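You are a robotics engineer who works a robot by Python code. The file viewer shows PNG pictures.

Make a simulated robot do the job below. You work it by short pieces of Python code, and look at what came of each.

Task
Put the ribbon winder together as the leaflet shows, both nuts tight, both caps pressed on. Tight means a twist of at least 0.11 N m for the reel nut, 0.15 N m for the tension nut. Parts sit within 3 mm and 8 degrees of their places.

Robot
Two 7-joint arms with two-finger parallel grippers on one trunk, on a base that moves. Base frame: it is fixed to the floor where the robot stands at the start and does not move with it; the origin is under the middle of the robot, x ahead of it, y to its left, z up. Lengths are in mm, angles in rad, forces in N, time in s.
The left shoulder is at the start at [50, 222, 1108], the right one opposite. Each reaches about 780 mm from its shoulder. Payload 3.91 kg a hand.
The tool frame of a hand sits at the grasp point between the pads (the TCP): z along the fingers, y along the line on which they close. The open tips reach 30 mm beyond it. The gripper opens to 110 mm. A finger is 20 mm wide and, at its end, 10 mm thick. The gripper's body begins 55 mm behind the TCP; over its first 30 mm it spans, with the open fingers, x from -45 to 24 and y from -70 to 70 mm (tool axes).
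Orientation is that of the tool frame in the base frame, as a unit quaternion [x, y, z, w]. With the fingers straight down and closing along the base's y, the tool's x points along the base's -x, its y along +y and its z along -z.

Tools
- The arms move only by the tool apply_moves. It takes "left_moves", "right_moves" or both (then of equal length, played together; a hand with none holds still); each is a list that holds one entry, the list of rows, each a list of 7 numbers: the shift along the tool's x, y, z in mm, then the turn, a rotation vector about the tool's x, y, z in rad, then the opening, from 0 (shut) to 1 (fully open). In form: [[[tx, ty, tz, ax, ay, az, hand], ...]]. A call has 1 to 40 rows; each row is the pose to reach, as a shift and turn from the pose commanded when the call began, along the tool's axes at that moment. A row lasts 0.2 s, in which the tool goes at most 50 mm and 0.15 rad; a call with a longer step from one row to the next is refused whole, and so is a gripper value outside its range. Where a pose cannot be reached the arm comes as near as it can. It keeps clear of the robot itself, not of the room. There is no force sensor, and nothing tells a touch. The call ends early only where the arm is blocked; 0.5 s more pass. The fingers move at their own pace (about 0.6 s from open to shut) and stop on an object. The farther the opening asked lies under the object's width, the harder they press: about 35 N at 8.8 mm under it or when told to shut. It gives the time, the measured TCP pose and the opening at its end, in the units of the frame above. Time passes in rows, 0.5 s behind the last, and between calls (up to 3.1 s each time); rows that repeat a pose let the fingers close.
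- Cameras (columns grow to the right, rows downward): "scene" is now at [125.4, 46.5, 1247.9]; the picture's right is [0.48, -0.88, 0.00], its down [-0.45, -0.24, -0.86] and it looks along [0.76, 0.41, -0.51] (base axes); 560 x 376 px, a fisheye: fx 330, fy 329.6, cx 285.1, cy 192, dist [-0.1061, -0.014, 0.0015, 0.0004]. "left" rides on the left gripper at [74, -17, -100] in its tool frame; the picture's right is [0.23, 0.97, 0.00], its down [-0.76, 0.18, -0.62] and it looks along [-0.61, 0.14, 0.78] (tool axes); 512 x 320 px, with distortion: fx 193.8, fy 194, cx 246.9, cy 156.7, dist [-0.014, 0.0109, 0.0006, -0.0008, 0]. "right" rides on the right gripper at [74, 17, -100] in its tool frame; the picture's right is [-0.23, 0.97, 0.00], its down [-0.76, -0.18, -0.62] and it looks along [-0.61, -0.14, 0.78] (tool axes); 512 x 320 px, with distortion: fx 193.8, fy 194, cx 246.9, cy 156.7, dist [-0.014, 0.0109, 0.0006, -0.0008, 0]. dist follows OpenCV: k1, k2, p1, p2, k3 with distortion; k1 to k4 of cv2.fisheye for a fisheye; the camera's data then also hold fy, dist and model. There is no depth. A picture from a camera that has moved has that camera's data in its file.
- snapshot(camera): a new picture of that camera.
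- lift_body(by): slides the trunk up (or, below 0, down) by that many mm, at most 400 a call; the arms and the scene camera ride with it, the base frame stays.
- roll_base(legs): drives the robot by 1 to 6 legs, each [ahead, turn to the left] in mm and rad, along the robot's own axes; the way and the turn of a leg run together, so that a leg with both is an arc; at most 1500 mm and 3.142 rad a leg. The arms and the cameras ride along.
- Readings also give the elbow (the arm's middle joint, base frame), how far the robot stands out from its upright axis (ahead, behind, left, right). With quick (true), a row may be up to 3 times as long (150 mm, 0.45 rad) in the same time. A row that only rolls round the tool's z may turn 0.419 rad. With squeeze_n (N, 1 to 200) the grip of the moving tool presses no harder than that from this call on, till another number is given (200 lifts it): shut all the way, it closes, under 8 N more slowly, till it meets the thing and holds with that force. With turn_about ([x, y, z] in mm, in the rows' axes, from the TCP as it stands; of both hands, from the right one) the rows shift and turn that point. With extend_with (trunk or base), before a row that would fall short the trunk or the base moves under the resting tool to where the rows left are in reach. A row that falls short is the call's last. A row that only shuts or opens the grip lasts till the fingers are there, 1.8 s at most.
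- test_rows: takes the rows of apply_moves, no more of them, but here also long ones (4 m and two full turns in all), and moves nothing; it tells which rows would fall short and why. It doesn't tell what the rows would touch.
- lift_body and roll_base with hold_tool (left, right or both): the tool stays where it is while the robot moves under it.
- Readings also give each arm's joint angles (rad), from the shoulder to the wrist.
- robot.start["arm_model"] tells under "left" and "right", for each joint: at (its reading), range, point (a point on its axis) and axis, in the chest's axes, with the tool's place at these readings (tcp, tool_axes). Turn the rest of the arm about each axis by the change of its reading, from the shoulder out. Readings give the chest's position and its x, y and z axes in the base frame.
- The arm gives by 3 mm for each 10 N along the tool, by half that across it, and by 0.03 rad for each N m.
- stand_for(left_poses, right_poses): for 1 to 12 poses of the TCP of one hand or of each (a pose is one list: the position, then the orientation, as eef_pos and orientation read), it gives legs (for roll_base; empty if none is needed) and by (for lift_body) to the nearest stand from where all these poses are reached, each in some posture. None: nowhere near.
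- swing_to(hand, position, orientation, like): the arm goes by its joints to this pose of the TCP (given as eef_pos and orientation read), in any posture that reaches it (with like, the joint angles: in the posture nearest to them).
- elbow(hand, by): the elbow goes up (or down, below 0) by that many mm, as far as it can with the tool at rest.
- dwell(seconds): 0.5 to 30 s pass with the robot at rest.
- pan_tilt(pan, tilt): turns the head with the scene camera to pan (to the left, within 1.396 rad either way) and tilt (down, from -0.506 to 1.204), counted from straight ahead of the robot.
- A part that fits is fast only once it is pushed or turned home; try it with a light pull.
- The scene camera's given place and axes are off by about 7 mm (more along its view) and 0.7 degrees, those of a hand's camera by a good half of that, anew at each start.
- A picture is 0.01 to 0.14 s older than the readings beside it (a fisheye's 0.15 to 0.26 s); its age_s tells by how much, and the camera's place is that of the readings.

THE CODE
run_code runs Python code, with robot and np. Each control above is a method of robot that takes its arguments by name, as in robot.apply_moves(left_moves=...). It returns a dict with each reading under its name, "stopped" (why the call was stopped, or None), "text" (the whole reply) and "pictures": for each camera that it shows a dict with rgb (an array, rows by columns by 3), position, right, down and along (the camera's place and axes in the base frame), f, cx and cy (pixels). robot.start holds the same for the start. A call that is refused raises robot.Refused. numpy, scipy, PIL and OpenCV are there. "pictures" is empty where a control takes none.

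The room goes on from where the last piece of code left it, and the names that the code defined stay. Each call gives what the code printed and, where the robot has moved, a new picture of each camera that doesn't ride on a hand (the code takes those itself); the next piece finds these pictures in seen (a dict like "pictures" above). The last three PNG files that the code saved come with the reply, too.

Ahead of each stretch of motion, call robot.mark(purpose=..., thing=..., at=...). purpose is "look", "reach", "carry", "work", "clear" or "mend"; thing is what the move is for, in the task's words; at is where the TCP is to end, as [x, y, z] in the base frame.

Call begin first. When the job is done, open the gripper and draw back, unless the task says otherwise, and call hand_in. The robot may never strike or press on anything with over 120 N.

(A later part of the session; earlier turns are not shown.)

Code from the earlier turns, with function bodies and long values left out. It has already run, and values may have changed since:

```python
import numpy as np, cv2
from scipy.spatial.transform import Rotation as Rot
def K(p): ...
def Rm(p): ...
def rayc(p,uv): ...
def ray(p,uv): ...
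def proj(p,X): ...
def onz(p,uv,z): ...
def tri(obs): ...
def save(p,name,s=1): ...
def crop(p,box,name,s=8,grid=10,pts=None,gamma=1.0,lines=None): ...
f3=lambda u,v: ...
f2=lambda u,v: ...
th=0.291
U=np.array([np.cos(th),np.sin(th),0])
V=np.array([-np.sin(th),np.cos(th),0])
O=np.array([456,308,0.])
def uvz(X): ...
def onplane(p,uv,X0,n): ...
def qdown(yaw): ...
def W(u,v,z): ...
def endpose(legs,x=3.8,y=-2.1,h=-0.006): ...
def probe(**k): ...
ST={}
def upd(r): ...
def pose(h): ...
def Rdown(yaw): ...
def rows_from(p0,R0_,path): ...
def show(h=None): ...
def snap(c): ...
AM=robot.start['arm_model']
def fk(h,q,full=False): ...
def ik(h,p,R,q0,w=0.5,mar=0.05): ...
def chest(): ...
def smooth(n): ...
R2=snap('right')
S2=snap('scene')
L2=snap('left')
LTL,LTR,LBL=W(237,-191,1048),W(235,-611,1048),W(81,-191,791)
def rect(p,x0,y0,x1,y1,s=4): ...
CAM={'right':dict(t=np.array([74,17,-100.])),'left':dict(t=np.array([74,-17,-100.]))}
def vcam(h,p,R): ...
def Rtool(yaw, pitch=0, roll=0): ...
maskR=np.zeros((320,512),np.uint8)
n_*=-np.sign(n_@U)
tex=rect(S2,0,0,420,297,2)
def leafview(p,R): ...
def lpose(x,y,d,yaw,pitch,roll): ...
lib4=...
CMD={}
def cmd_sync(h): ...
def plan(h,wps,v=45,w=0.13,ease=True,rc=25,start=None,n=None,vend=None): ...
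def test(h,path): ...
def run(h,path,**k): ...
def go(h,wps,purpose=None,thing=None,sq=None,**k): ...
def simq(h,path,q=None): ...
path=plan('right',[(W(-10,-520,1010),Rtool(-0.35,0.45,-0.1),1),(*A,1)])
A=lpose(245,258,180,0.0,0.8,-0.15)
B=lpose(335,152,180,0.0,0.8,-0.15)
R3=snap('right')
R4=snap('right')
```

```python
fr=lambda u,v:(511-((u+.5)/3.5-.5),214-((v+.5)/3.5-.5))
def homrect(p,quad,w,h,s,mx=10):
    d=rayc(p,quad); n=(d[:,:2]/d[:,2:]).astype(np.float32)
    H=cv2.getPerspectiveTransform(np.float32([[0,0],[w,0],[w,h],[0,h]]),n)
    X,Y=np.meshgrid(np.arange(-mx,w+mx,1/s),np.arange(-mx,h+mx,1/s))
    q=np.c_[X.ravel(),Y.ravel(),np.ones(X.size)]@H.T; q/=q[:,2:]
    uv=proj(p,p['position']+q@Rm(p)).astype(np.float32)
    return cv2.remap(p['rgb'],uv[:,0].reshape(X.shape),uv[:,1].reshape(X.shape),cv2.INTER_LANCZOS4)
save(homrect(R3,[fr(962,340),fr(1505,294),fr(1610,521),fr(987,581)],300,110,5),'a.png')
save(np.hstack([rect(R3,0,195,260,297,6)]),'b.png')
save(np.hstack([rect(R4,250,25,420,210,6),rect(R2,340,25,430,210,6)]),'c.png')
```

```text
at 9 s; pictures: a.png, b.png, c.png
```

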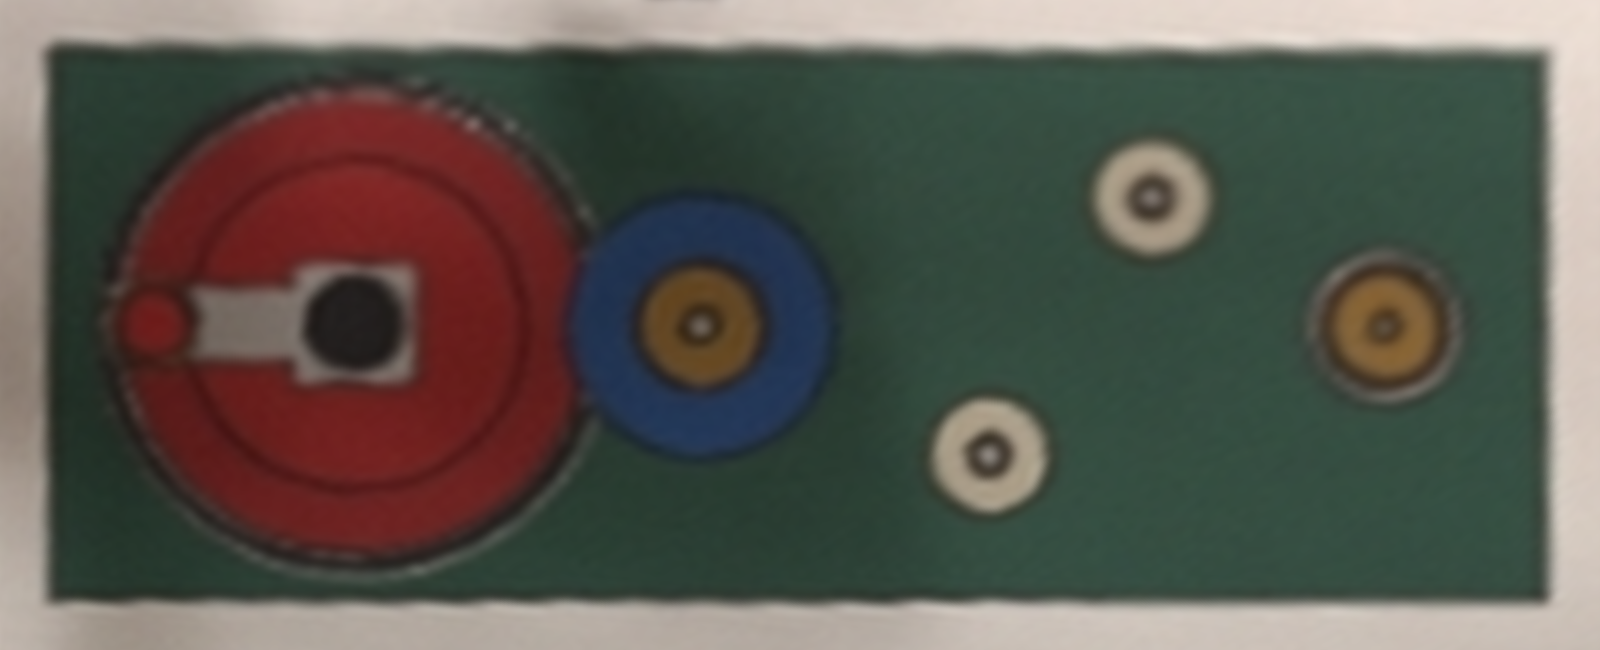

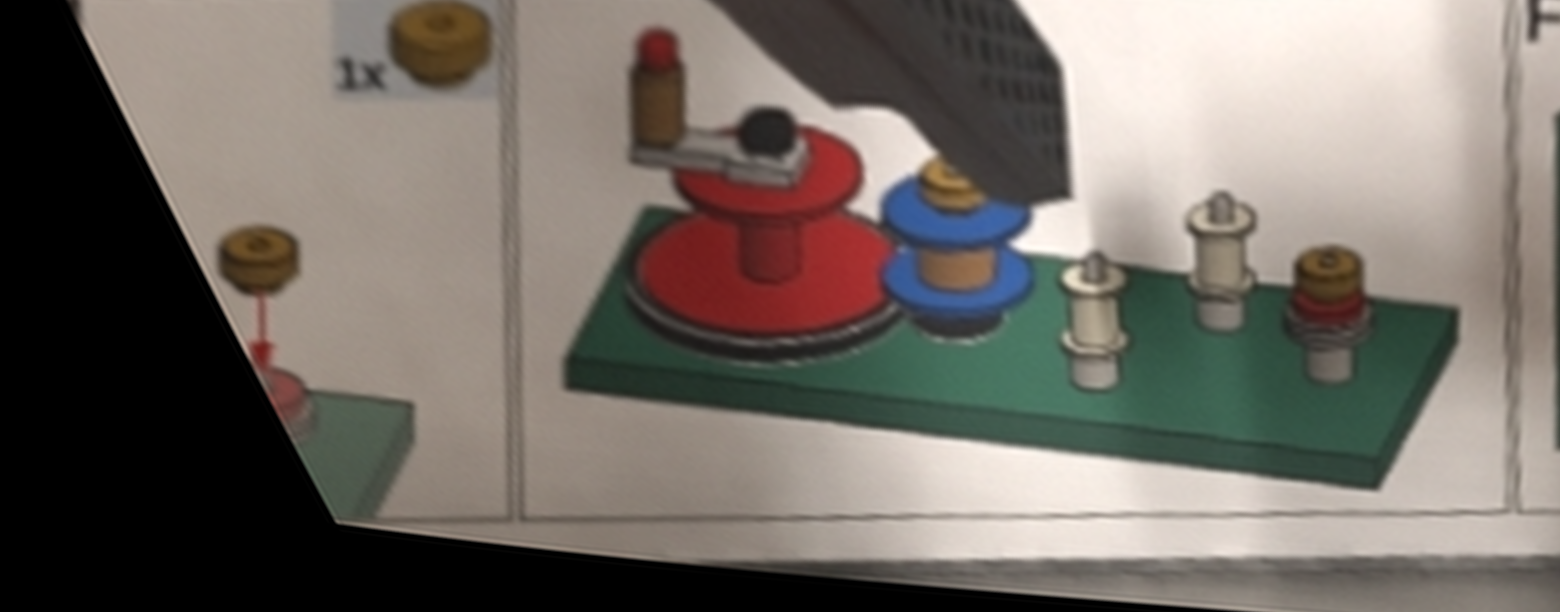

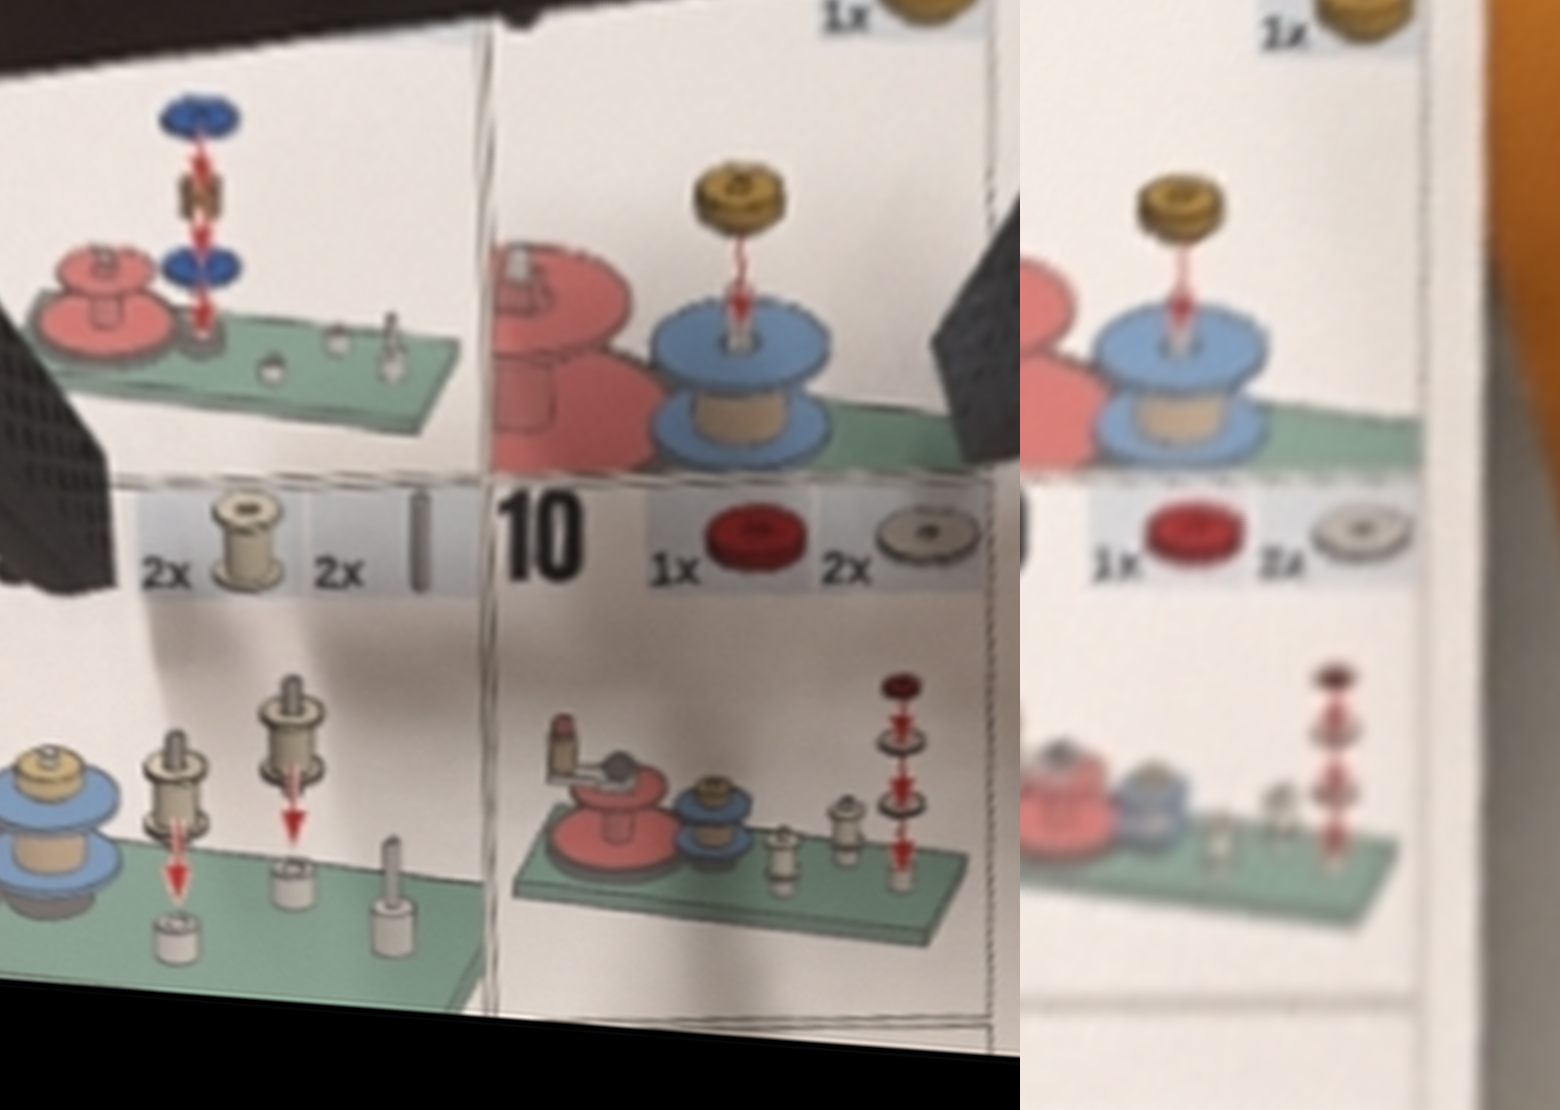

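```python
c,Ac=chest()
tp=c*[1,1,0]+Ac@np.array([450,-250,0.])+[0,0,1140]
go('right',[(W(70,-560,1075),Rtool(-0.3,0.45,-0.1),1),(tp,Rtool(-0.8),1)],'clear','leaflet',rc=60)
robot.mark(purpose='look',thing='room for the robot at the table',at=list(tp))
upd(robot.pan_tilt(pan=0.0,tilt=1.15))
S3=snap('scene'); R5=snap('right'); save(S3,'a.png',2.5); print(S3['position'])
```

```text
right 11 rows t 11.5 uvz [  28.75 -592.04 1139.5 ] err [ 0.48 -0.97 -0.5 ] rot [ 0.5   1.94 -2.8 ] w 110.0 j [ 2.4   0.73 -2.08  1.48  2.15 -1.73  1.15]
[ 304.9    0.4 1196.8]
at 13 s; pictures: scene, a.png
```

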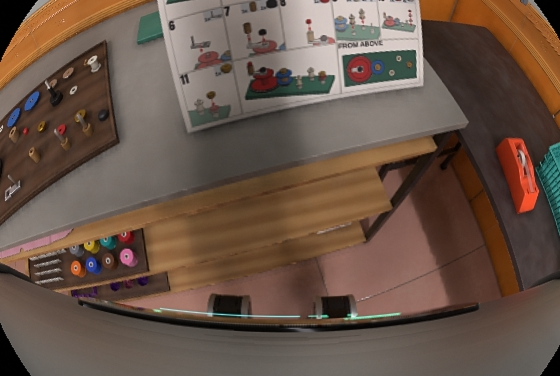

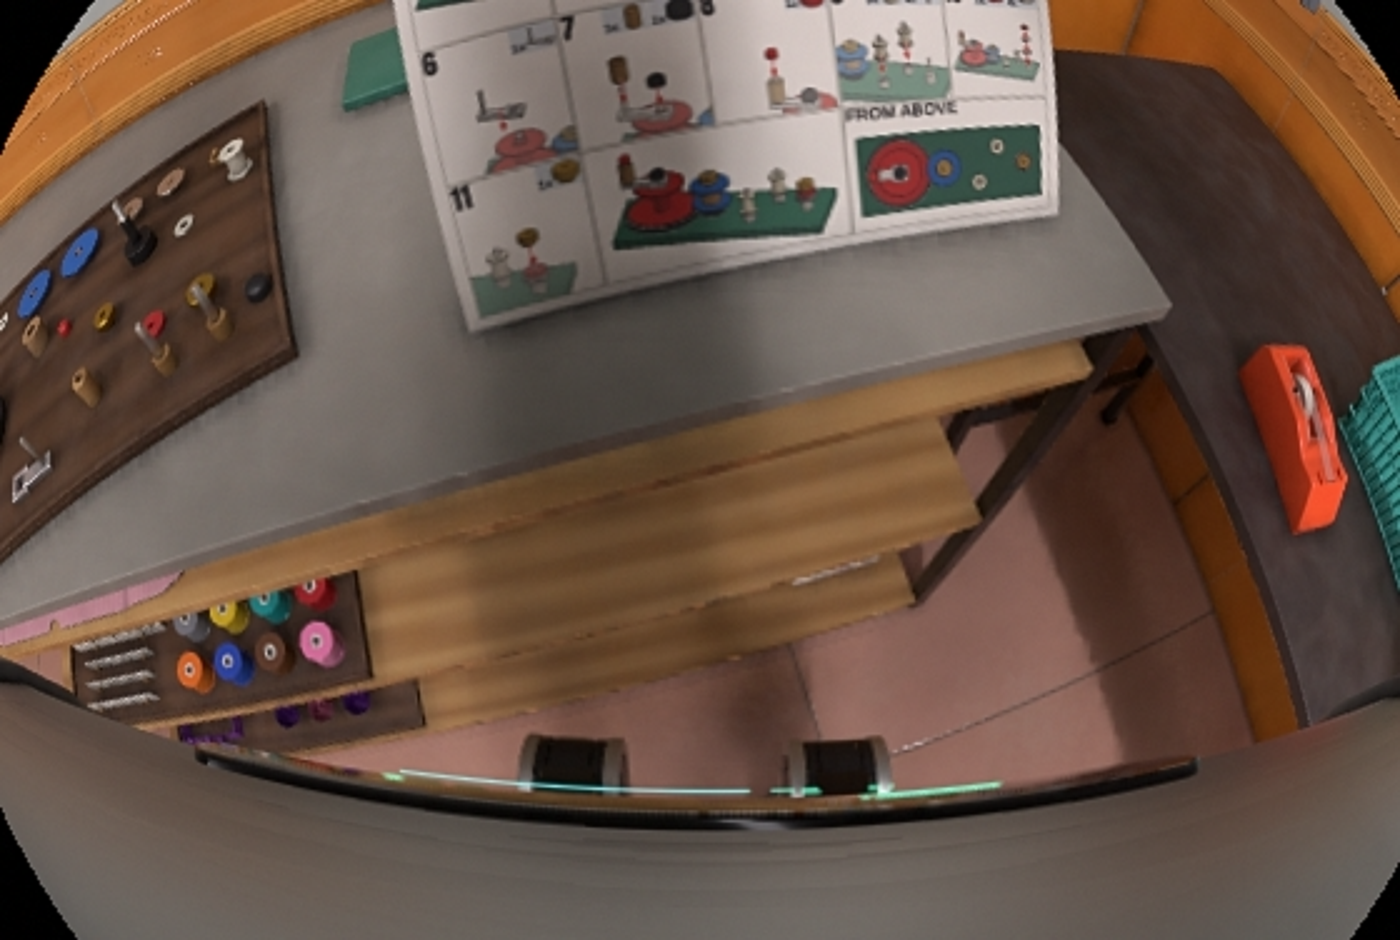

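```python
f25=lambda u,v:((u+.5)/2.5-.5,(v+.5)/2.5-.5)
L3=snap('left')
c,_=chest()
X,e=tri([(S3,f25(527,737)),(L3,f2(428,43))]); print(X-c*[1,1,0],e)
X,e=tri([(S3,f25(625,738)),(L3,f2(378,30))]); print(X-c*[1,1,0],e)
for uv in [(700,785),(400,765),(1000,775),(1200,750)]: print(onz(S3,f25(*uv),100)-c*[1,1,0])
print(uvz(onz(S3,f25(0,618),778)),uvz(onz(S3,f25(1168,305),778)),uvz(onz(S3,f25(700,425),778)))
print('shelf',uvz(onz(S3,f25(915,605),20)),uvz(onz(S3,f25(600,693),20)))
for uv in [(0,0),(100,0),(200,0),(300,0),(400,0)]: print(onz(L3,uv,100)-c*[1,1,0])
print(ST['stands out'])
```

```text
[178.17 170.29 465.53] [array([ 0.1, -1.9]), array([ 0.2, -1.6])]
[182.52  82.13 446.69] [array([ 0. , -1.4]), array([ 0.1, -1.2])]
[151.2  19.1 100. ]
[150.07 444.04 100.  ]
[ 142.87 -398.33  100.  ]
[ 127.59 -767.38  100.  ]
[ -3.4  325.07 778.  ] [ -11.97 -673.8   778.  ] [ -18.05 -306.87  778.  ]
shelf [ -14.48 -634.54   20.  ] [  -6.67 -146.6    20.  ]
[ 374.91 -842.63  100.  ]
[ 258.99 -404.07  100.  ]
[149.38  51.52 100.  ]
[ 41.2  509.34 100.  ]
[-64.33 965.87 100.  ]
[500.0, 293.0, 540.0, 479.0]
at 13 s; pictures: none, as the robot has not moved
```

```python
robot.mark(purpose='reach',thing='base plate',at=list(W(164,297,1140)))
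r=upd(robot.roll_base(legs=[[0,1.79],[328,0],[0,-0.6]])); print(r['text'])
upd(robot.pan_tilt(pan=-1.0,tilt=0.72)); show(); print(uvz(ST['chest position']))
cmd_sync('right'); cmd_sync('left')
S4=snap('scene'); R6=snap('right'); save(S4,'a.png',3); save(R6,'b.png',3)
```

```text
t: 21.2
left_eef_pos: [-73.0, 594.3, 1168.2]
left_orientation: [-0.563, 0.826, 0.0, 0.0]
left_width: 110.1
left_joint angles: [0.543, 2.166, 0.328, 2.239, -0.55, 1.841, -2.395]
left_elbow: [-312.9, 464.6, 1262.8]
right_eef_pos: [525.8, 646.7, 1140.4]
right_orientation: [-0.336, 0.942, 0.0, -0.001]
right_width: 110.0
right_joint angles: [2.4, 0.724, -2.072, 1.475, 2.15, -1.73, 1.152]
right_elbow: [582.4, 369.9, 1276.6]
trunk travel left (down, up): [-350.0, 133.0]
robot x, y, heading: [126.0, 317.5, 1.198]
stands out: [500.0, 293.0, 540.0, 479.0]
chest position: [127.3, 316.8, 1108.5]
chest axes: [[0.3645, 0.9312, 0.0], [-0.9312, 0.3645, -0.0003], [-0.0003, 0.0001, 1.0]]
head pan, tilt: [0.002, 1.152]
left [ -72.6  594.3 1168.3] uvz [-424.23  425.92 1168.3 ] w 110.1 j [0.543, 2.166, 0.328, 2.239, -0.55, 1.84, -2.395] elb [-691.64  370.62 1262.8 ]
right [ 526.3  646.4 1140.3] uvz [ 164.43  304.   1140.3 ] w 110.0 j [2.4, 0.724, -2.072, 1.475, 2.15, -1.73, 1.152] elb [ 138.85   23.03 1276.6 ]
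t 22.8 robot [126.0, 317.5, 1.198] trunk [-350.0, 133.0] stopped None
[-312.19  102.58 1108.5 ]
at 23 s; pictures: scene, a.png, b.png
```

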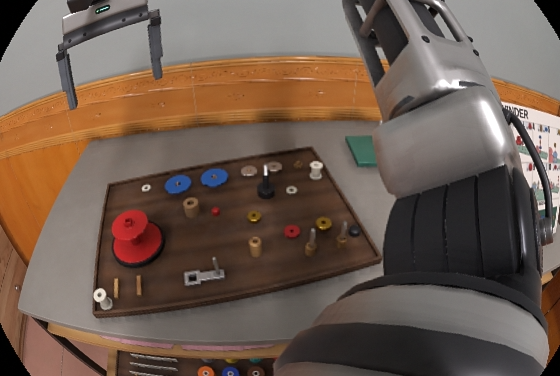

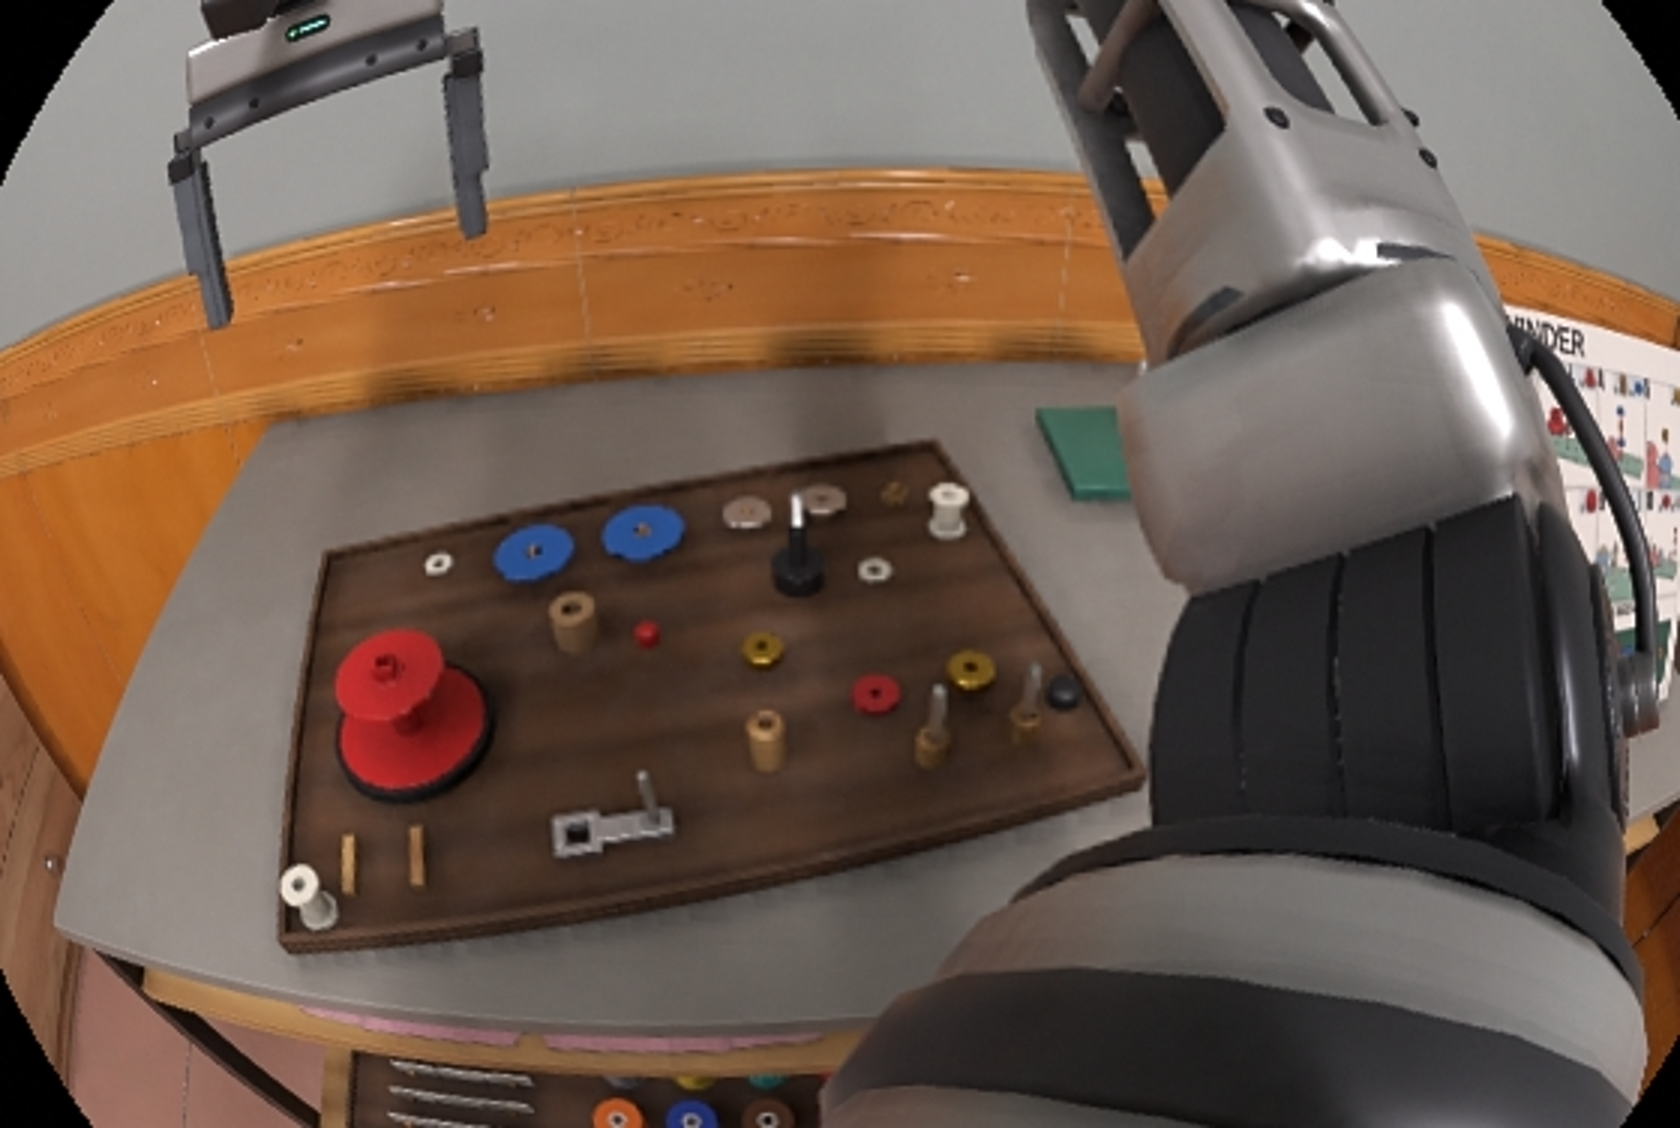

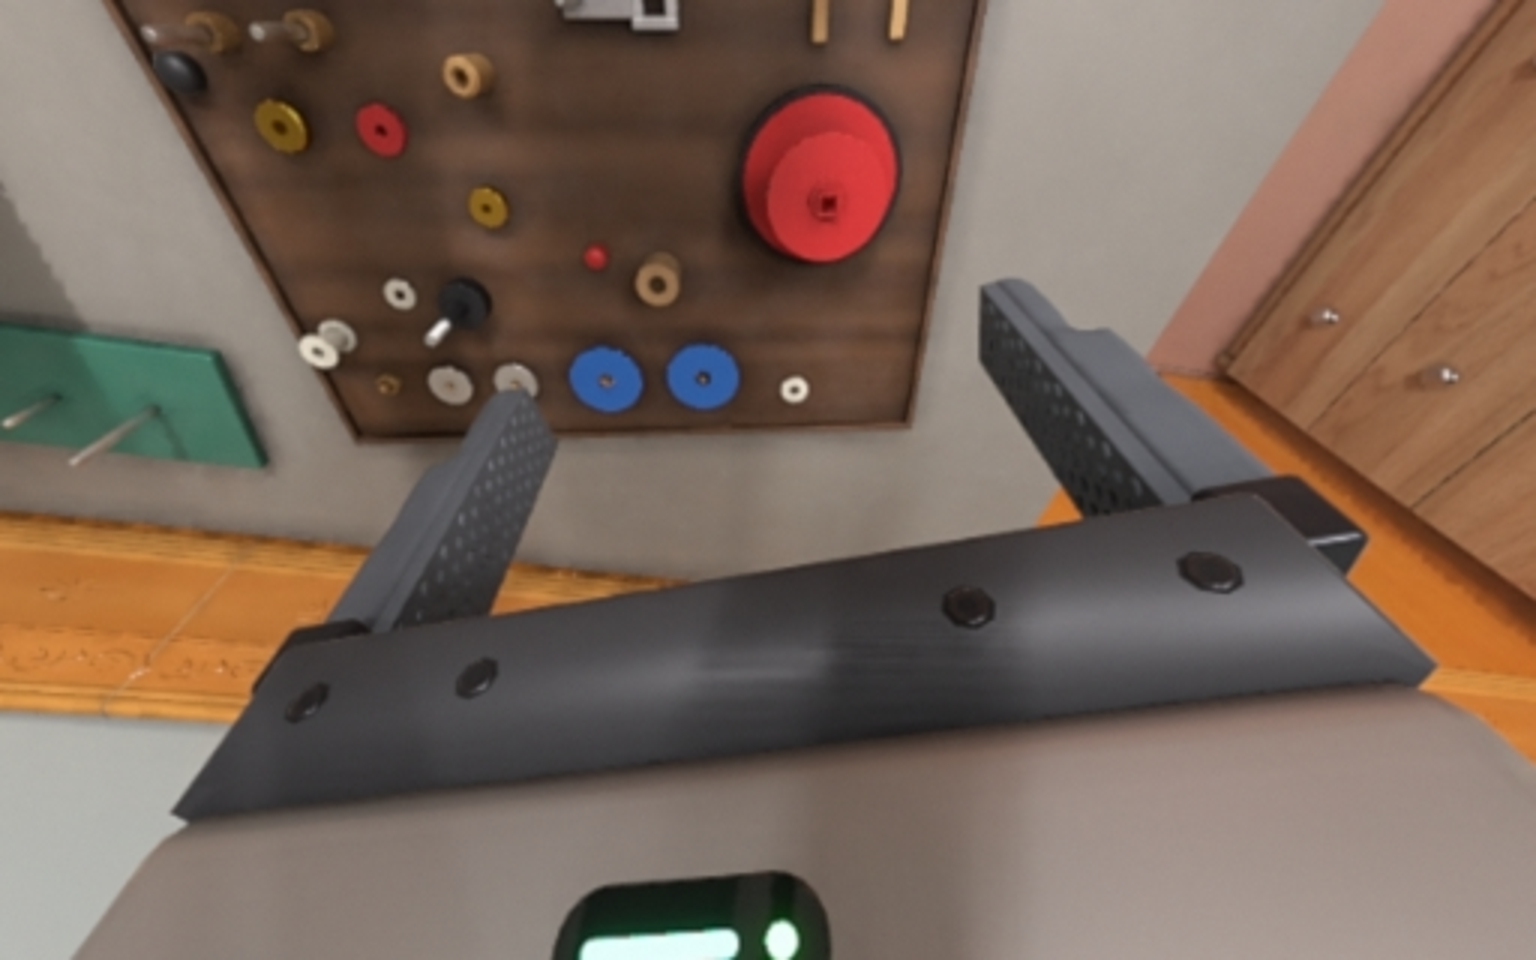

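```python
PICS=[R6]
def snapR():
    p=snap('right'); p['cmd']=(CMD['right'][0].copy(),CMD['right'][1]); PICS.append(p); return p
R6['cmd']=(CMD['right'][0].copy(),CMD['right'][1])
wps=[(W(215,190,1010),Rtool(0.05),0.9),(W(290,50,960),Rtool(-0.35),0.75),(W(395,-105,925),Rtool(-0.785,0.1),0.5),(W(447,-154,855),Rtool(-0.785,0.1),0.4)]
path=plan('right',wps); print(test('right',path))
for o in simq('right',path)[::2]: print(o)
```

```text
every row is in reach
(array([ 2.4 ,  0.79, -2.1 ,  1.55,  2.12, -1.7 ,  1.2 ]), np.float64(0.0002171069822377342), array([ 146.85,    5.53, 1266.06]))
(array([ 2.42,  1.02, -2.2 ,  1.75,  1.99, -1.62,  1.33]), np.float64(0.0003174170489952677), array([ 161.27,  -51.24, 1227.49]))
(array([ 2.43,  1.26, -2.29,  1.87,  1.83, -1.61,  1.41]), np.float64(0.00026431116120757576), array([ 161.46, -105.55, 1179.26]))
(array([ 2.48,  1.53, -2.3 ,  1.84,  1.65, -1.73,  1.41]), np.float64(0.00026839376752911645), array([ 144.27, -156.12, 1122.52]))
(array([ 2.48,  1.72, -2.25,  1.73,  1.48, -1.81,  1.35]), np.float64(0.00018698787582674146), array([ 122.41, -184.06, 1078.43]))
(array([ 2.46,  1.79, -2.2 ,  1.53,  1.33, -1.8 ,  1.27]), np.float64(0.0001628822941327934), array([ 111.8 , -193.35, 1063.21]))
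(array([ 2.45,  1.76, -2.23,  1.24,  1.27, -1.69,  1.18]), np.float64(0.00045792986867350535), array([ 115.4 , -190.54, 1068.84]))
(array([ 2.25,  1.56, -2.51,  0.84,  1.67, -1.33,  0.97]), np.float64(0.0035392178390913714), array([ 141.66, -160.7 , 1106.09]))
at 23 s; pictures: scene
```

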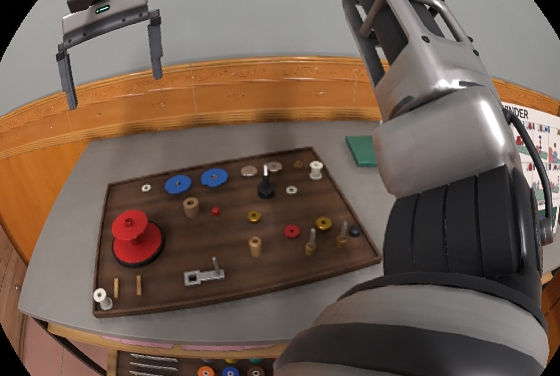

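```python
lib5=r'''
def leaf_dist(Pu):
    """distance of uvz points to the leaflet sheet and its wedge"""
    Pu=np.atleast_2d(Pu); poly=np.array([[80,778],[80,792],[237,1050],[247,1045],[300,778]])
    dv=np.maximum(0,np.maximum(Pu[:,1]+191,-611-Pu[:,1])); q=Pu[:,[0,2]]
    d=np.full(len(Pu),1e9); ins=np.ones(len(Pu),bool)
    for a,b in zip(poly,np.roll(poly,-1,0)):
        e=b-a; t=np.clip((q-a)@e/(e@e),0,1); d=np.minimum(d,np.linalg.norm(q-a-t[:,None]*e,axis=1))
        ins&=(e[0]*(q[:,1]-a[1])-e[1]*(q[:,0]-a[0]))<=0
    return np.hypot(np.where(ins,0,d),dv)
def U3(X): X=np.atleast_2d(X)-O; return np.c_[X@U,X@V,X[:,2]]
def handpts(h,op=0.3):
    yo=op*55+22; s=1 if h=='right' else -1
    a=[[x,y,z] for x in(-45,-10,24) for y in np.linspace(-72,72,7) for z in(-55,-80,-110)]
    a+=[[x,y,z] for x in(-10,10) for y in(-yo,yo) for z in(30,0,-50)]
    a+=[[x,y+s*17,z] for x in(55,100) for y in(-26,26) for z in(-85,-135)]
    return np.array(a,float)
def clear(h,q,c=None,A=None,op=0.3):
    if c is None: c,A=chest()
    p,R,pts,_=fk(h,q,True); w=lambda X:U3(c+X@A.T); s=np.linspace(0,1,12)[:,None]
    up=leaf_dist(w(pts[1]+s*(pts[3]-pts[1]))).min()-62
    fo=leaf_dist(w(pts[3]+s*(pts[5]-pts[3]))).min()-52
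    wr=leaf_dist(w(pts[5]+s*0.45*(p-pts[5]))).min()-48
    ha=leaf_dist(w(p+handpts(h,op)@R.T)).min()
    return np.round([up,fo,wr,ha])
def postures(h,p,R,c=None,A=None,n=120,seed=0):
    if c is None: c,A=chest()
    rg=np.array(AM[h]['range']); rs=np.random.RandomState(seed); out=[]
    for i in range(n):
        q,e=ik(h,A.T@(p-c),A.T@R.as_matrix(),rs.uniform(rg[:,0],rg[:,1]),w=0.05,mar=0.03)
        if e<0.5: out.append((q,uvz(c+A@fk(h,q,True)[2][3]),clear(h,q,c,A)))
    return out
'''
open('lib5.py','w').write(lib5); exec(lib5)
for nm,p,R in [('post',W(447,-154,855),Rtool(-0.785,0.1)),('end',W(190,-105,860),Rtool(0.87,0.1)),('washer1',W(190,-105,822),Rtool(0.1)),('reel',W(260,-95,840),Rtool(0.1))]:
    o=[x for x in postures('right',p,R,n=100) if x[0][5]<0]; o.sort(key=lambda x:x[0][0]); print(nm)
    for x in o[::max(1,len(o)//12)]: print('  ',*x)
```

```text
post
   [-0.95  1.96 -0.37  0.71  2.83 -1.02  0.64] [ 172.68  -88.82 1156.35] [ 99.  57. 130.  99.]
   [ 0.3   1.26  0.19  0.71  0.93 -1.58  0.82] [ 145.17 -135.57 1031.42] [ 26.   2. 130.  99.]
   [ 0.37  1.18  0.37  0.71  0.68 -1.65  0.76] [ 146.93 -121.74 1014.99] [ 29.  10. 130.  99.]
   [ 0.5   1.07  0.59  0.71  0.33 -1.71  0.65] [151.71 -96.99 999.15] [ 43.  26. 130.  99.]
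   [ 0.6   1.48 -0.73  0.71  1.54 -1.37  0.9 ] [ 147.69 -149.28 1083.45] [ 41.  -1. 130.  99.]
   [ 0.63  1.48 -0.77  0.71  1.55 -1.36  0.9 ] [ 147.81 -149.22 1084.32] [ 41.  -1. 130.  99.]
   [ 0.74  0.93  0.92  0.71 -0.23 -1.72  0.45] [163.24 -52.12 994.47] [ 81.  52. 130.  99.]
   [ 0.92  1.5  -1.13  0.71  1.63 -1.33  0.9 ] [ 148.83 -148.45 1091.12] [ 44.   2. 130.  99.]
   [ 1.02  0.83  1.26  0.71 -0.8  -1.62  0.27] [ 176.75  -11.6  1016.25] [121.  75. 130.  99.]
   [ 1.1   0.82  1.35  0.71 -0.95 -1.58  0.23] [ 180.17   -3.33 1026.25] [129.  80. 130.  99.]
   [ 1.2   0.81  1.47  0.71 -1.15 -1.51  0.19] [ 184.17    4.88 1041.24] [138.  85. 130.  99.]
   [ 1.34  0.81  1.63  0.71 -1.4  -1.42  0.17] [ 188.3    10.59 1062.95] [145.  89. 130.  99.]
   [ 1.63  0.85  1.98  0.71 -1.97 -1.21  0.19] [ 191.83    2.35 1111.1 ] [146.  90. 130.  99.]
   [ 1.97  1.    2.41  0.71 -2.76 -1.03  0.39] [ 185.02  -41.18 1152.21] [127.  78. 130.  99.]
end
   [-1.12  0.7   1.25  2.14  1.29 -1.63 -0.23] [ -63.48 -273.   1008.93] [173.  35.  29.  13.]
   [-1.12  0.7   1.25  2.14  1.29 -1.63 -0.23] [ -63.48 -273.   1008.93] [173.  35.  29.  13.]
   [-0.75  0.59  1.21  2.14  1.1  -1.93 -0.35] [ -61.15 -230.3   930.69] [131.  35.  29.  13.]
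   [-0.7   0.57  1.21  2.14  1.07 -1.98 -0.38] [ -59.6  -221.84  920.4 ] [124.  35.  29.  13.]
   [-0.7   0.57  1.21  2.14  1.07 -1.98 -0.38] [ -59.6  -221.84  920.4 ] [124.  35.  29.  13.]
   [-0.7   0.57  1.21  2.14  1.07 -1.98 -0.38] [ -59.6  -221.84  920.4 ] [124.  35.  29.  13.]
   [-0.2   2.45 -1.24  2.14 -2.83 -0.27 -1.58] [  84.79  -83.01 1319.89] [260.  35.  30.  13.]
   [ 0.26  2.35 -1.35  2.14  2.21 -0.39 -0.49] [  42.36 -169.92 1298.97] [251.  35.  29.  13.]
   [ 0.56  2.32 -1.45  2.14  1.91 -0.59 -0.27] [  16.49 -214.58 1268.81] [247.  35.  29.  13.]
   [ 0.68  2.31 -1.49  2.14  1.83 -0.66 -0.23] [   6.87 -229.51 1254.08] [245.  35.  29.  13.]
   [ 0.97  2.3  -1.59  2.14  1.69 -0.86 -0.17] [ -14.9  -259.31 1212.42] [238.  35.  29.  13.]
   [ 1.03  0.21  1.61  2.14 -1.07 -1.98 -2.23] [109.78 146.44 959.51] [264.  35.  30.  13.]
   [ 1.06  2.3  -1.62  2.14  1.65 -0.93 -0.16] [ -21.36 -266.85 1197.35] [235.  35.  29.  13.]
   [ 1.37  0.25  1.73  2.14 -1.28 -1.66 -2.36] [ 137.09  166.35 1048.46] [282.  35.  30.  13.]
   [ 1.53  0.28  1.78  2.14 -1.36 -1.5  -2.4 ] [ 145.35  164.06 1092.76] [285.  35.  30.  13.]
   [ 2.41  0.53  1.94  2.14 -1.86 -0.63 -2.36] [ 130.08   35.95 1287.6 ] [274.  35.  30.  13.]
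   [ 2.94  0.69  1.9   2.14 -2.81 -0.27 -1.61] [  85.52  -81.35 1319.91] [261.  35.  30.  13.]
washer1
   [-1.12  0.76  1.09  2.08  1.22 -1.6   0.58] [ -46.37 -270.81 1011.74] [160.  28.  38.  12.]
   [-0.73  2.5  -1.06  2.08 -2.   -0.42 -1.44] [ 143.22   12.36 1271.57] [249.  36.  38.  12.]
   [-0.65  0.56  1.07  2.08  0.93 -1.98  0.37] [ -57.82 -211.7   909.23] [117.  31.  38.  12.]
   [-0.65  0.56  1.07  2.08  0.93 -1.98  0.37] [ -57.82 -211.7   909.23] [117.  31.  38.  12.]
   [-0.19  2.3  -1.16  2.08  2.6  -0.24  0.03] [ 104.62 -106.02 1287.75] [223.  36.  38.  12.]
   [ 0.26  2.2  -1.33  2.08  1.91 -0.49  0.59] [  69.41 -179.63 1263.44] [210.  36.  38.  12.]
   [ 0.44  2.18 -1.41  2.08  1.8  -0.59  0.65] [  56.49 -201.75 1248.97] [207.  36.  38.  12.]
   [ 0.77  2.16 -1.56  2.08  1.66 -0.78  0.69] [  33.15 -235.79 1216.06] [201.  33.  38.  12.]
   [ 0.82  0.13  1.59  2.08 -0.93 -1.98 -1.28] [ 71.55 137.41 909.15] [261.  36.  38.  12.]
   [ 1.07  2.17 -1.71  2.08  1.56 -0.95  0.7 ] [  12.53 -259.27 1179.51] [197.  31.  38.  12.]
   [ 1.19  0.17  1.76  2.08 -1.18 -1.65 -1.47] [113.36 172.99 997.08] [283.  36.  38.  12.]
   [ 1.32  0.2   1.82  2.08 -1.26 -1.52 -1.51] [ 126.03  175.8  1032.81] [286.  36.  38.  12.]
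   [ 2.72  0.77  2.04  2.08 -2.77 -0.22 -0.79] [ 122.58  -58.53 1288.81] [233.  36.  38.  12.]
   [ 2.94  0.84  1.99  2.08  2.65 -0.23 -0.01] [ 105.71 -103.39 1288.08] [223.  36.  38.  12.]
reel
   [-1.01  0.97  1.07  1.83  1.27 -1.63  0.54] [  17.48 -251.29 1019.08] [109.   6.  48.  22.]
   [-0.58  0.8   0.99  1.83  1.   -1.93  0.4 ] [  11.47 -211.01  939.78] [73. 10. 48. 22.]
   [-0.51  0.77  0.99  1.83  0.94 -1.98  0.36] [  11.66 -200.3   927.03] [67. 12. 48. 22.]
   [-0.51  0.77  0.99  1.83  0.94 -1.98  0.36] [  11.66 -200.3   927.03] [67. 12. 48. 22.]
   [-0.11  2.22 -1.03  1.83  2.47 -0.52  0.17] [ 106.13 -125.24 1272.39] [204.  41.  48.  22.]
   [ 0.39  2.08 -1.21  1.83  1.98 -0.77  0.49] [  78.26 -194.82 1230.89] [179.  28.  48.  22.]
   [ 0.77  2.03 -1.4   1.83  1.79 -0.95  0.57] [  61.63 -226.42 1193.5 ] [165.  20.  48.  22.]
   [ 0.87  0.24  1.46  1.84 -0.94 -1.98 -1.09] [ 99.41 121.71 926.94] [246.  45.  48.  22.]
   [ 1.    2.02 -1.53  1.83  1.7  -1.05  0.59] [  53.06 -239.52 1170.17] [158.  16.  48.  22.]
   [ 1.11  0.23  1.59  1.84 -1.16 -1.77 -1.22] [119.7  152.79 982.12] [269.  45.  48.  22.]
   [ 1.38  0.25  1.73  1.84 -1.36 -1.51 -1.3 ] [ 138.    165.87 1050.91] [281.  45.  48.  22.]
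   [ 2.58  0.73  2.15  1.84 -2.82 -0.45 -0.63] [ 134.31  -28.93 1281.35] [237.  45.  48.  22.]
   [ 2.87  0.86  2.14  1.83  2.75 -0.46 -0.05] [ 116.08  -94.93 1280.26] [215.  44.  48.  22.]
   [ 2.94  0.89  2.13  1.83  2.62 -0.48  0.05] [ 111.96 -107.89 1277.51] [211.  43.  48.  22.]
at 23 s; pictures: none, as the robot has not moved
```

```python
robot.mark(purpose='reach',thing='base plate',at=list(W(164,304,1220)))
upd(robot.lift_body(by=80)); cmd_sync('right'); cmd_sync('left'); show('right')
path=plan('right',[(W(190,215,1010),Rtool(0.1),0.9)])
print(simq('right',path)[-1])
go('right',[(W(190,215,1010),Rtool(0.1),0.9)],'reach','base plate'); show('right')
R7=snapR()
path=plan('right',[(W(250,50,955),Rtool(-0.3),0.8)])
o=simq('right',path)[-1]; print(o,clear('right',o[0]))
save(R7['rgb'][:215],'a.png',3.5)
```

```text
right [ 525.8  646.3 1218.4] uvz [ 163.93  304.05 1218.4 ] w 110.0 j [2.402, 0.723, -2.073, 1.471, 2.154, -1.733, 1.15] elb [ 140.8    24.33 1351.5 ]
t 24.3 robot [126.0, 317.5, 1.198] trunk [-430.0, 53.0] stopped None
(array([ 2.25,  1.15, -2.34,  1.95,  1.77, -1.35,  1.48]), np.float64(8.817213889790039e-05), array([ 172.85,  -67.03, 1259.35]))
right 7 rows t 26.3 uvz [ 189.63  214.2  1009.6 ] err [-0.13 -0.87 -0.4 ] rot [-2.35  1.57 -0.52] w 98.5 j [ 2.09  1.19 -2.15  1.94  1.71 -1.42  1.5 ]
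right [ 576.2  567.6 1009.6] uvz [ 189.63  214.2  1009.6 ] w 98.5 j [2.087, 1.19, -2.147, 1.944, 1.712, -1.422, 1.496] elb [ 178.61  -71.45 1242.  ]
t 26.3 robot [126.0, 317.5, 1.198] trunk [-430.0, 53.0] stopped None
(array([ 2.09,  1.76, -2.16,  1.95,  1.45, -1.53,  1.43]), np.float64(6.269700438817872e-05), array([ 108.64, -201.41, 1157.87])) [106.  97. 193. 160.]
at 26 s; pictures: scene, a.png
```

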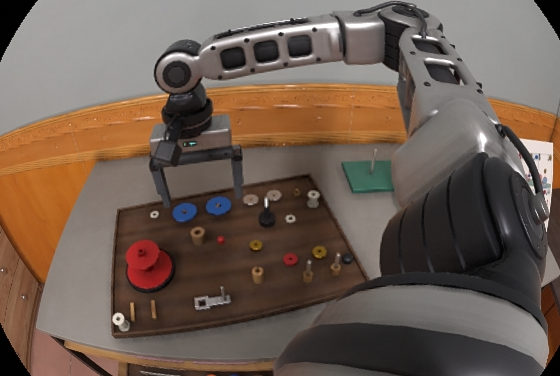

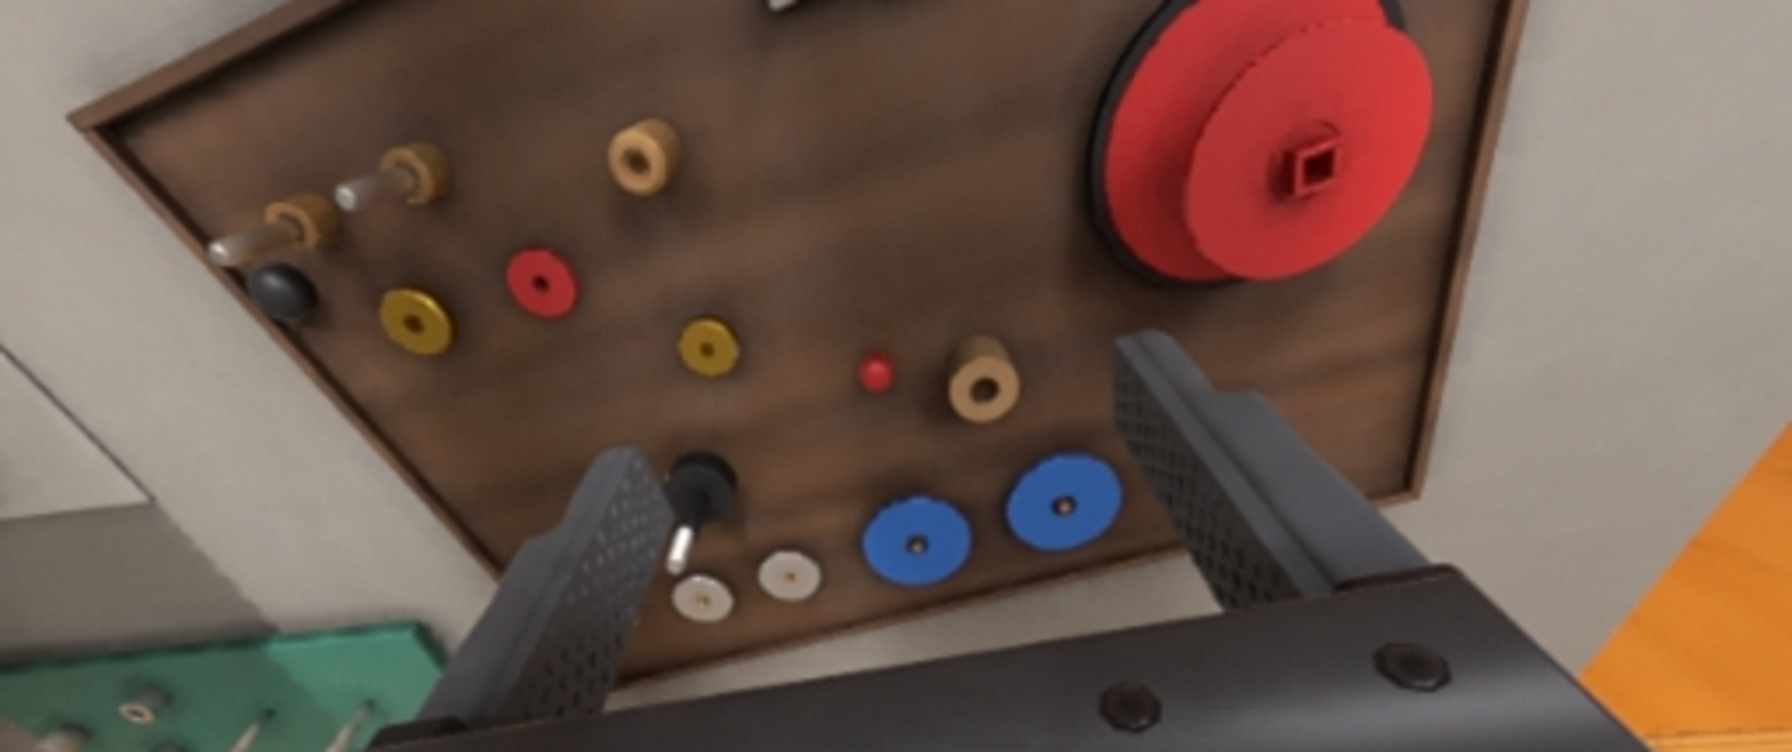

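```python
go('right',[(W(255,50,950),Rtool(-0.3),0.8)],'reach','base plate'); show('right')
print(clear('right',ST['right_joint angles']))
R8=snapR()
path=plan('right',[(W(385,-100,930),Rtool(-0.75,0.12),0.6)])
for o in simq('right',path): print(o,clear('right',o[0]))
save(R8['rgb'][:215],'a.png',3.5)
```

```text
right 6 rows t 28.1 uvz [253.94  50.05 951.  ] err [-1.03 -0.26  1.  ] rot [ 5.99 -2.03  1.  ] w 88.8 j [ 2.03  1.75 -2.13  1.93  1.46 -1.5   1.41]
right [684.9 428.8 951. ] uvz [253.94  50.05 951.  ] w 88.8 j [2.033, 1.751, -2.129, 1.93, 1.459, -1.501, 1.412] elb [ 112.57 -197.5  1161.9 ]
t 28.1 robot [126.0, 317.5, 1.198] trunk [-430.0, 53.0] stopped None
[107.  97. 192. 159.]
(array([ 2.03,  1.77, -2.12,  1.88,  1.44, -1.5 ,  1.4 ]), np.float64(6.0167525521885227e-05), array([ 106.1 , -204.17, 1159.45])) [109.  93. 178. 144.]
(array([ 2.03,  1.8 , -2.11,  1.78,  1.41, -1.5 ,  1.36]), np.float64(0.00013597754693113896), array([  99.88, -209.76, 1155.71])) [111.  81. 152. 119.]
(array([ 2.03,  1.81, -2.11,  1.66,  1.39, -1.48,  1.33]), np.float64(0.00018177749947412736), array([  97.75, -211.59, 1154.45])) [112.  68. 131. 102.]
(array([ 2.03,  1.8 , -2.12,  1.52,  1.38, -1.45,  1.3 ]), np.float64(0.0002584273479431676), array([  99.81, -209.81, 1155.56])) [111.  58. 117.  88.]
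(array([ 2.03,  1.78, -2.13,  1.39,  1.39, -1.41,  1.28]), np.float64(0.0002943507659882558), array([ 104.58, -205.54, 1158.27])) [109.  51. 112.  82.]
(array([ 2.03,  1.76, -2.15,  1.32,  1.4 , -1.39,  1.26]), np.float64(0.00018943365381897002), array([ 108.07, -202.27, 1160.34])) [108.  49. 111.  79.]
at 28 s; pictures: scene, a.png
```

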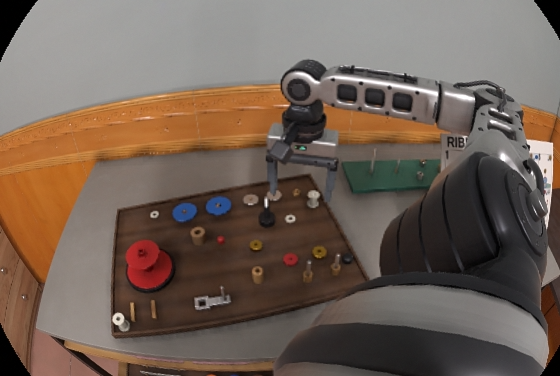

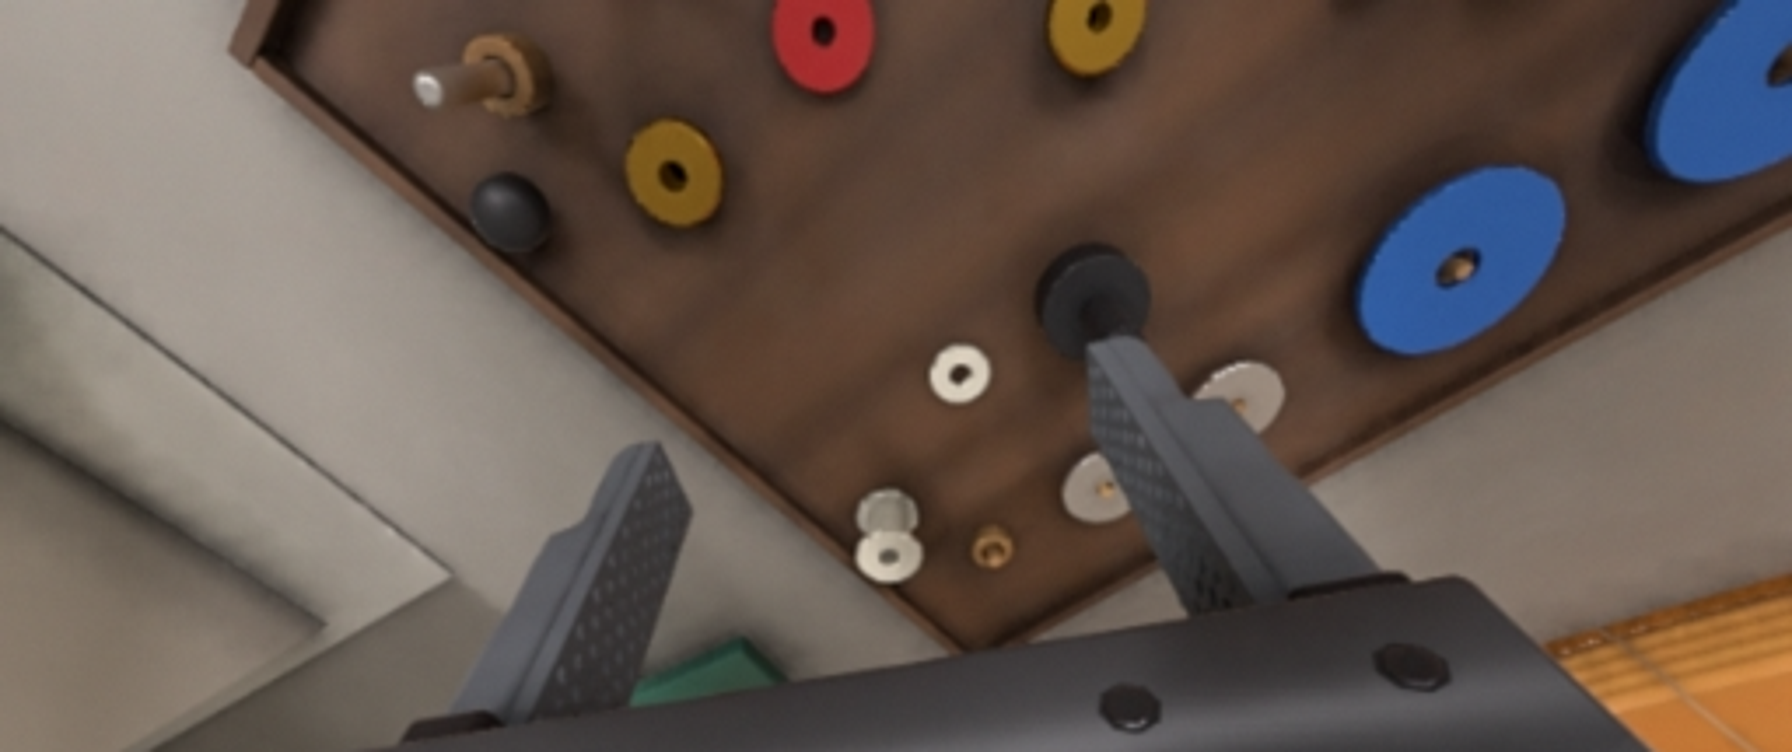

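```python
go('right',[(W(390,-105,930),Rtool(-0.75,0.12),0.6)],'reach','base plate'); show('right')
print(clear('right',ST['right_joint angles']))
R9=snapR(); S5=snap('scene')
save(R9['rgb'][:215],'a.png',3.5)
```

```text
right 6 rows t 30.0 uvz [ 390.47 -103.69  931.3 ] err [0.07 1.39 1.3 ] rot [ 5.09 -0.27  4.78] w 65.8 j [ 2.02  1.75 -2.16  1.27  1.43 -1.37  1.23]
right [859.8 320.7 931.3] uvz [ 390.47 -103.69  931.3 ] w 65.8 j [2.019, 1.745, -2.157, 1.274, 1.429, -1.367, 1.227] elb [ 110.73 -198.41 1167.  ]
t 30.0 robot [126.0, 317.5, 1.198] trunk [-430.0, 53.0] stopped None
[111.  53. 112.  80.]
at 30 s; pictures: scene, a.png
```

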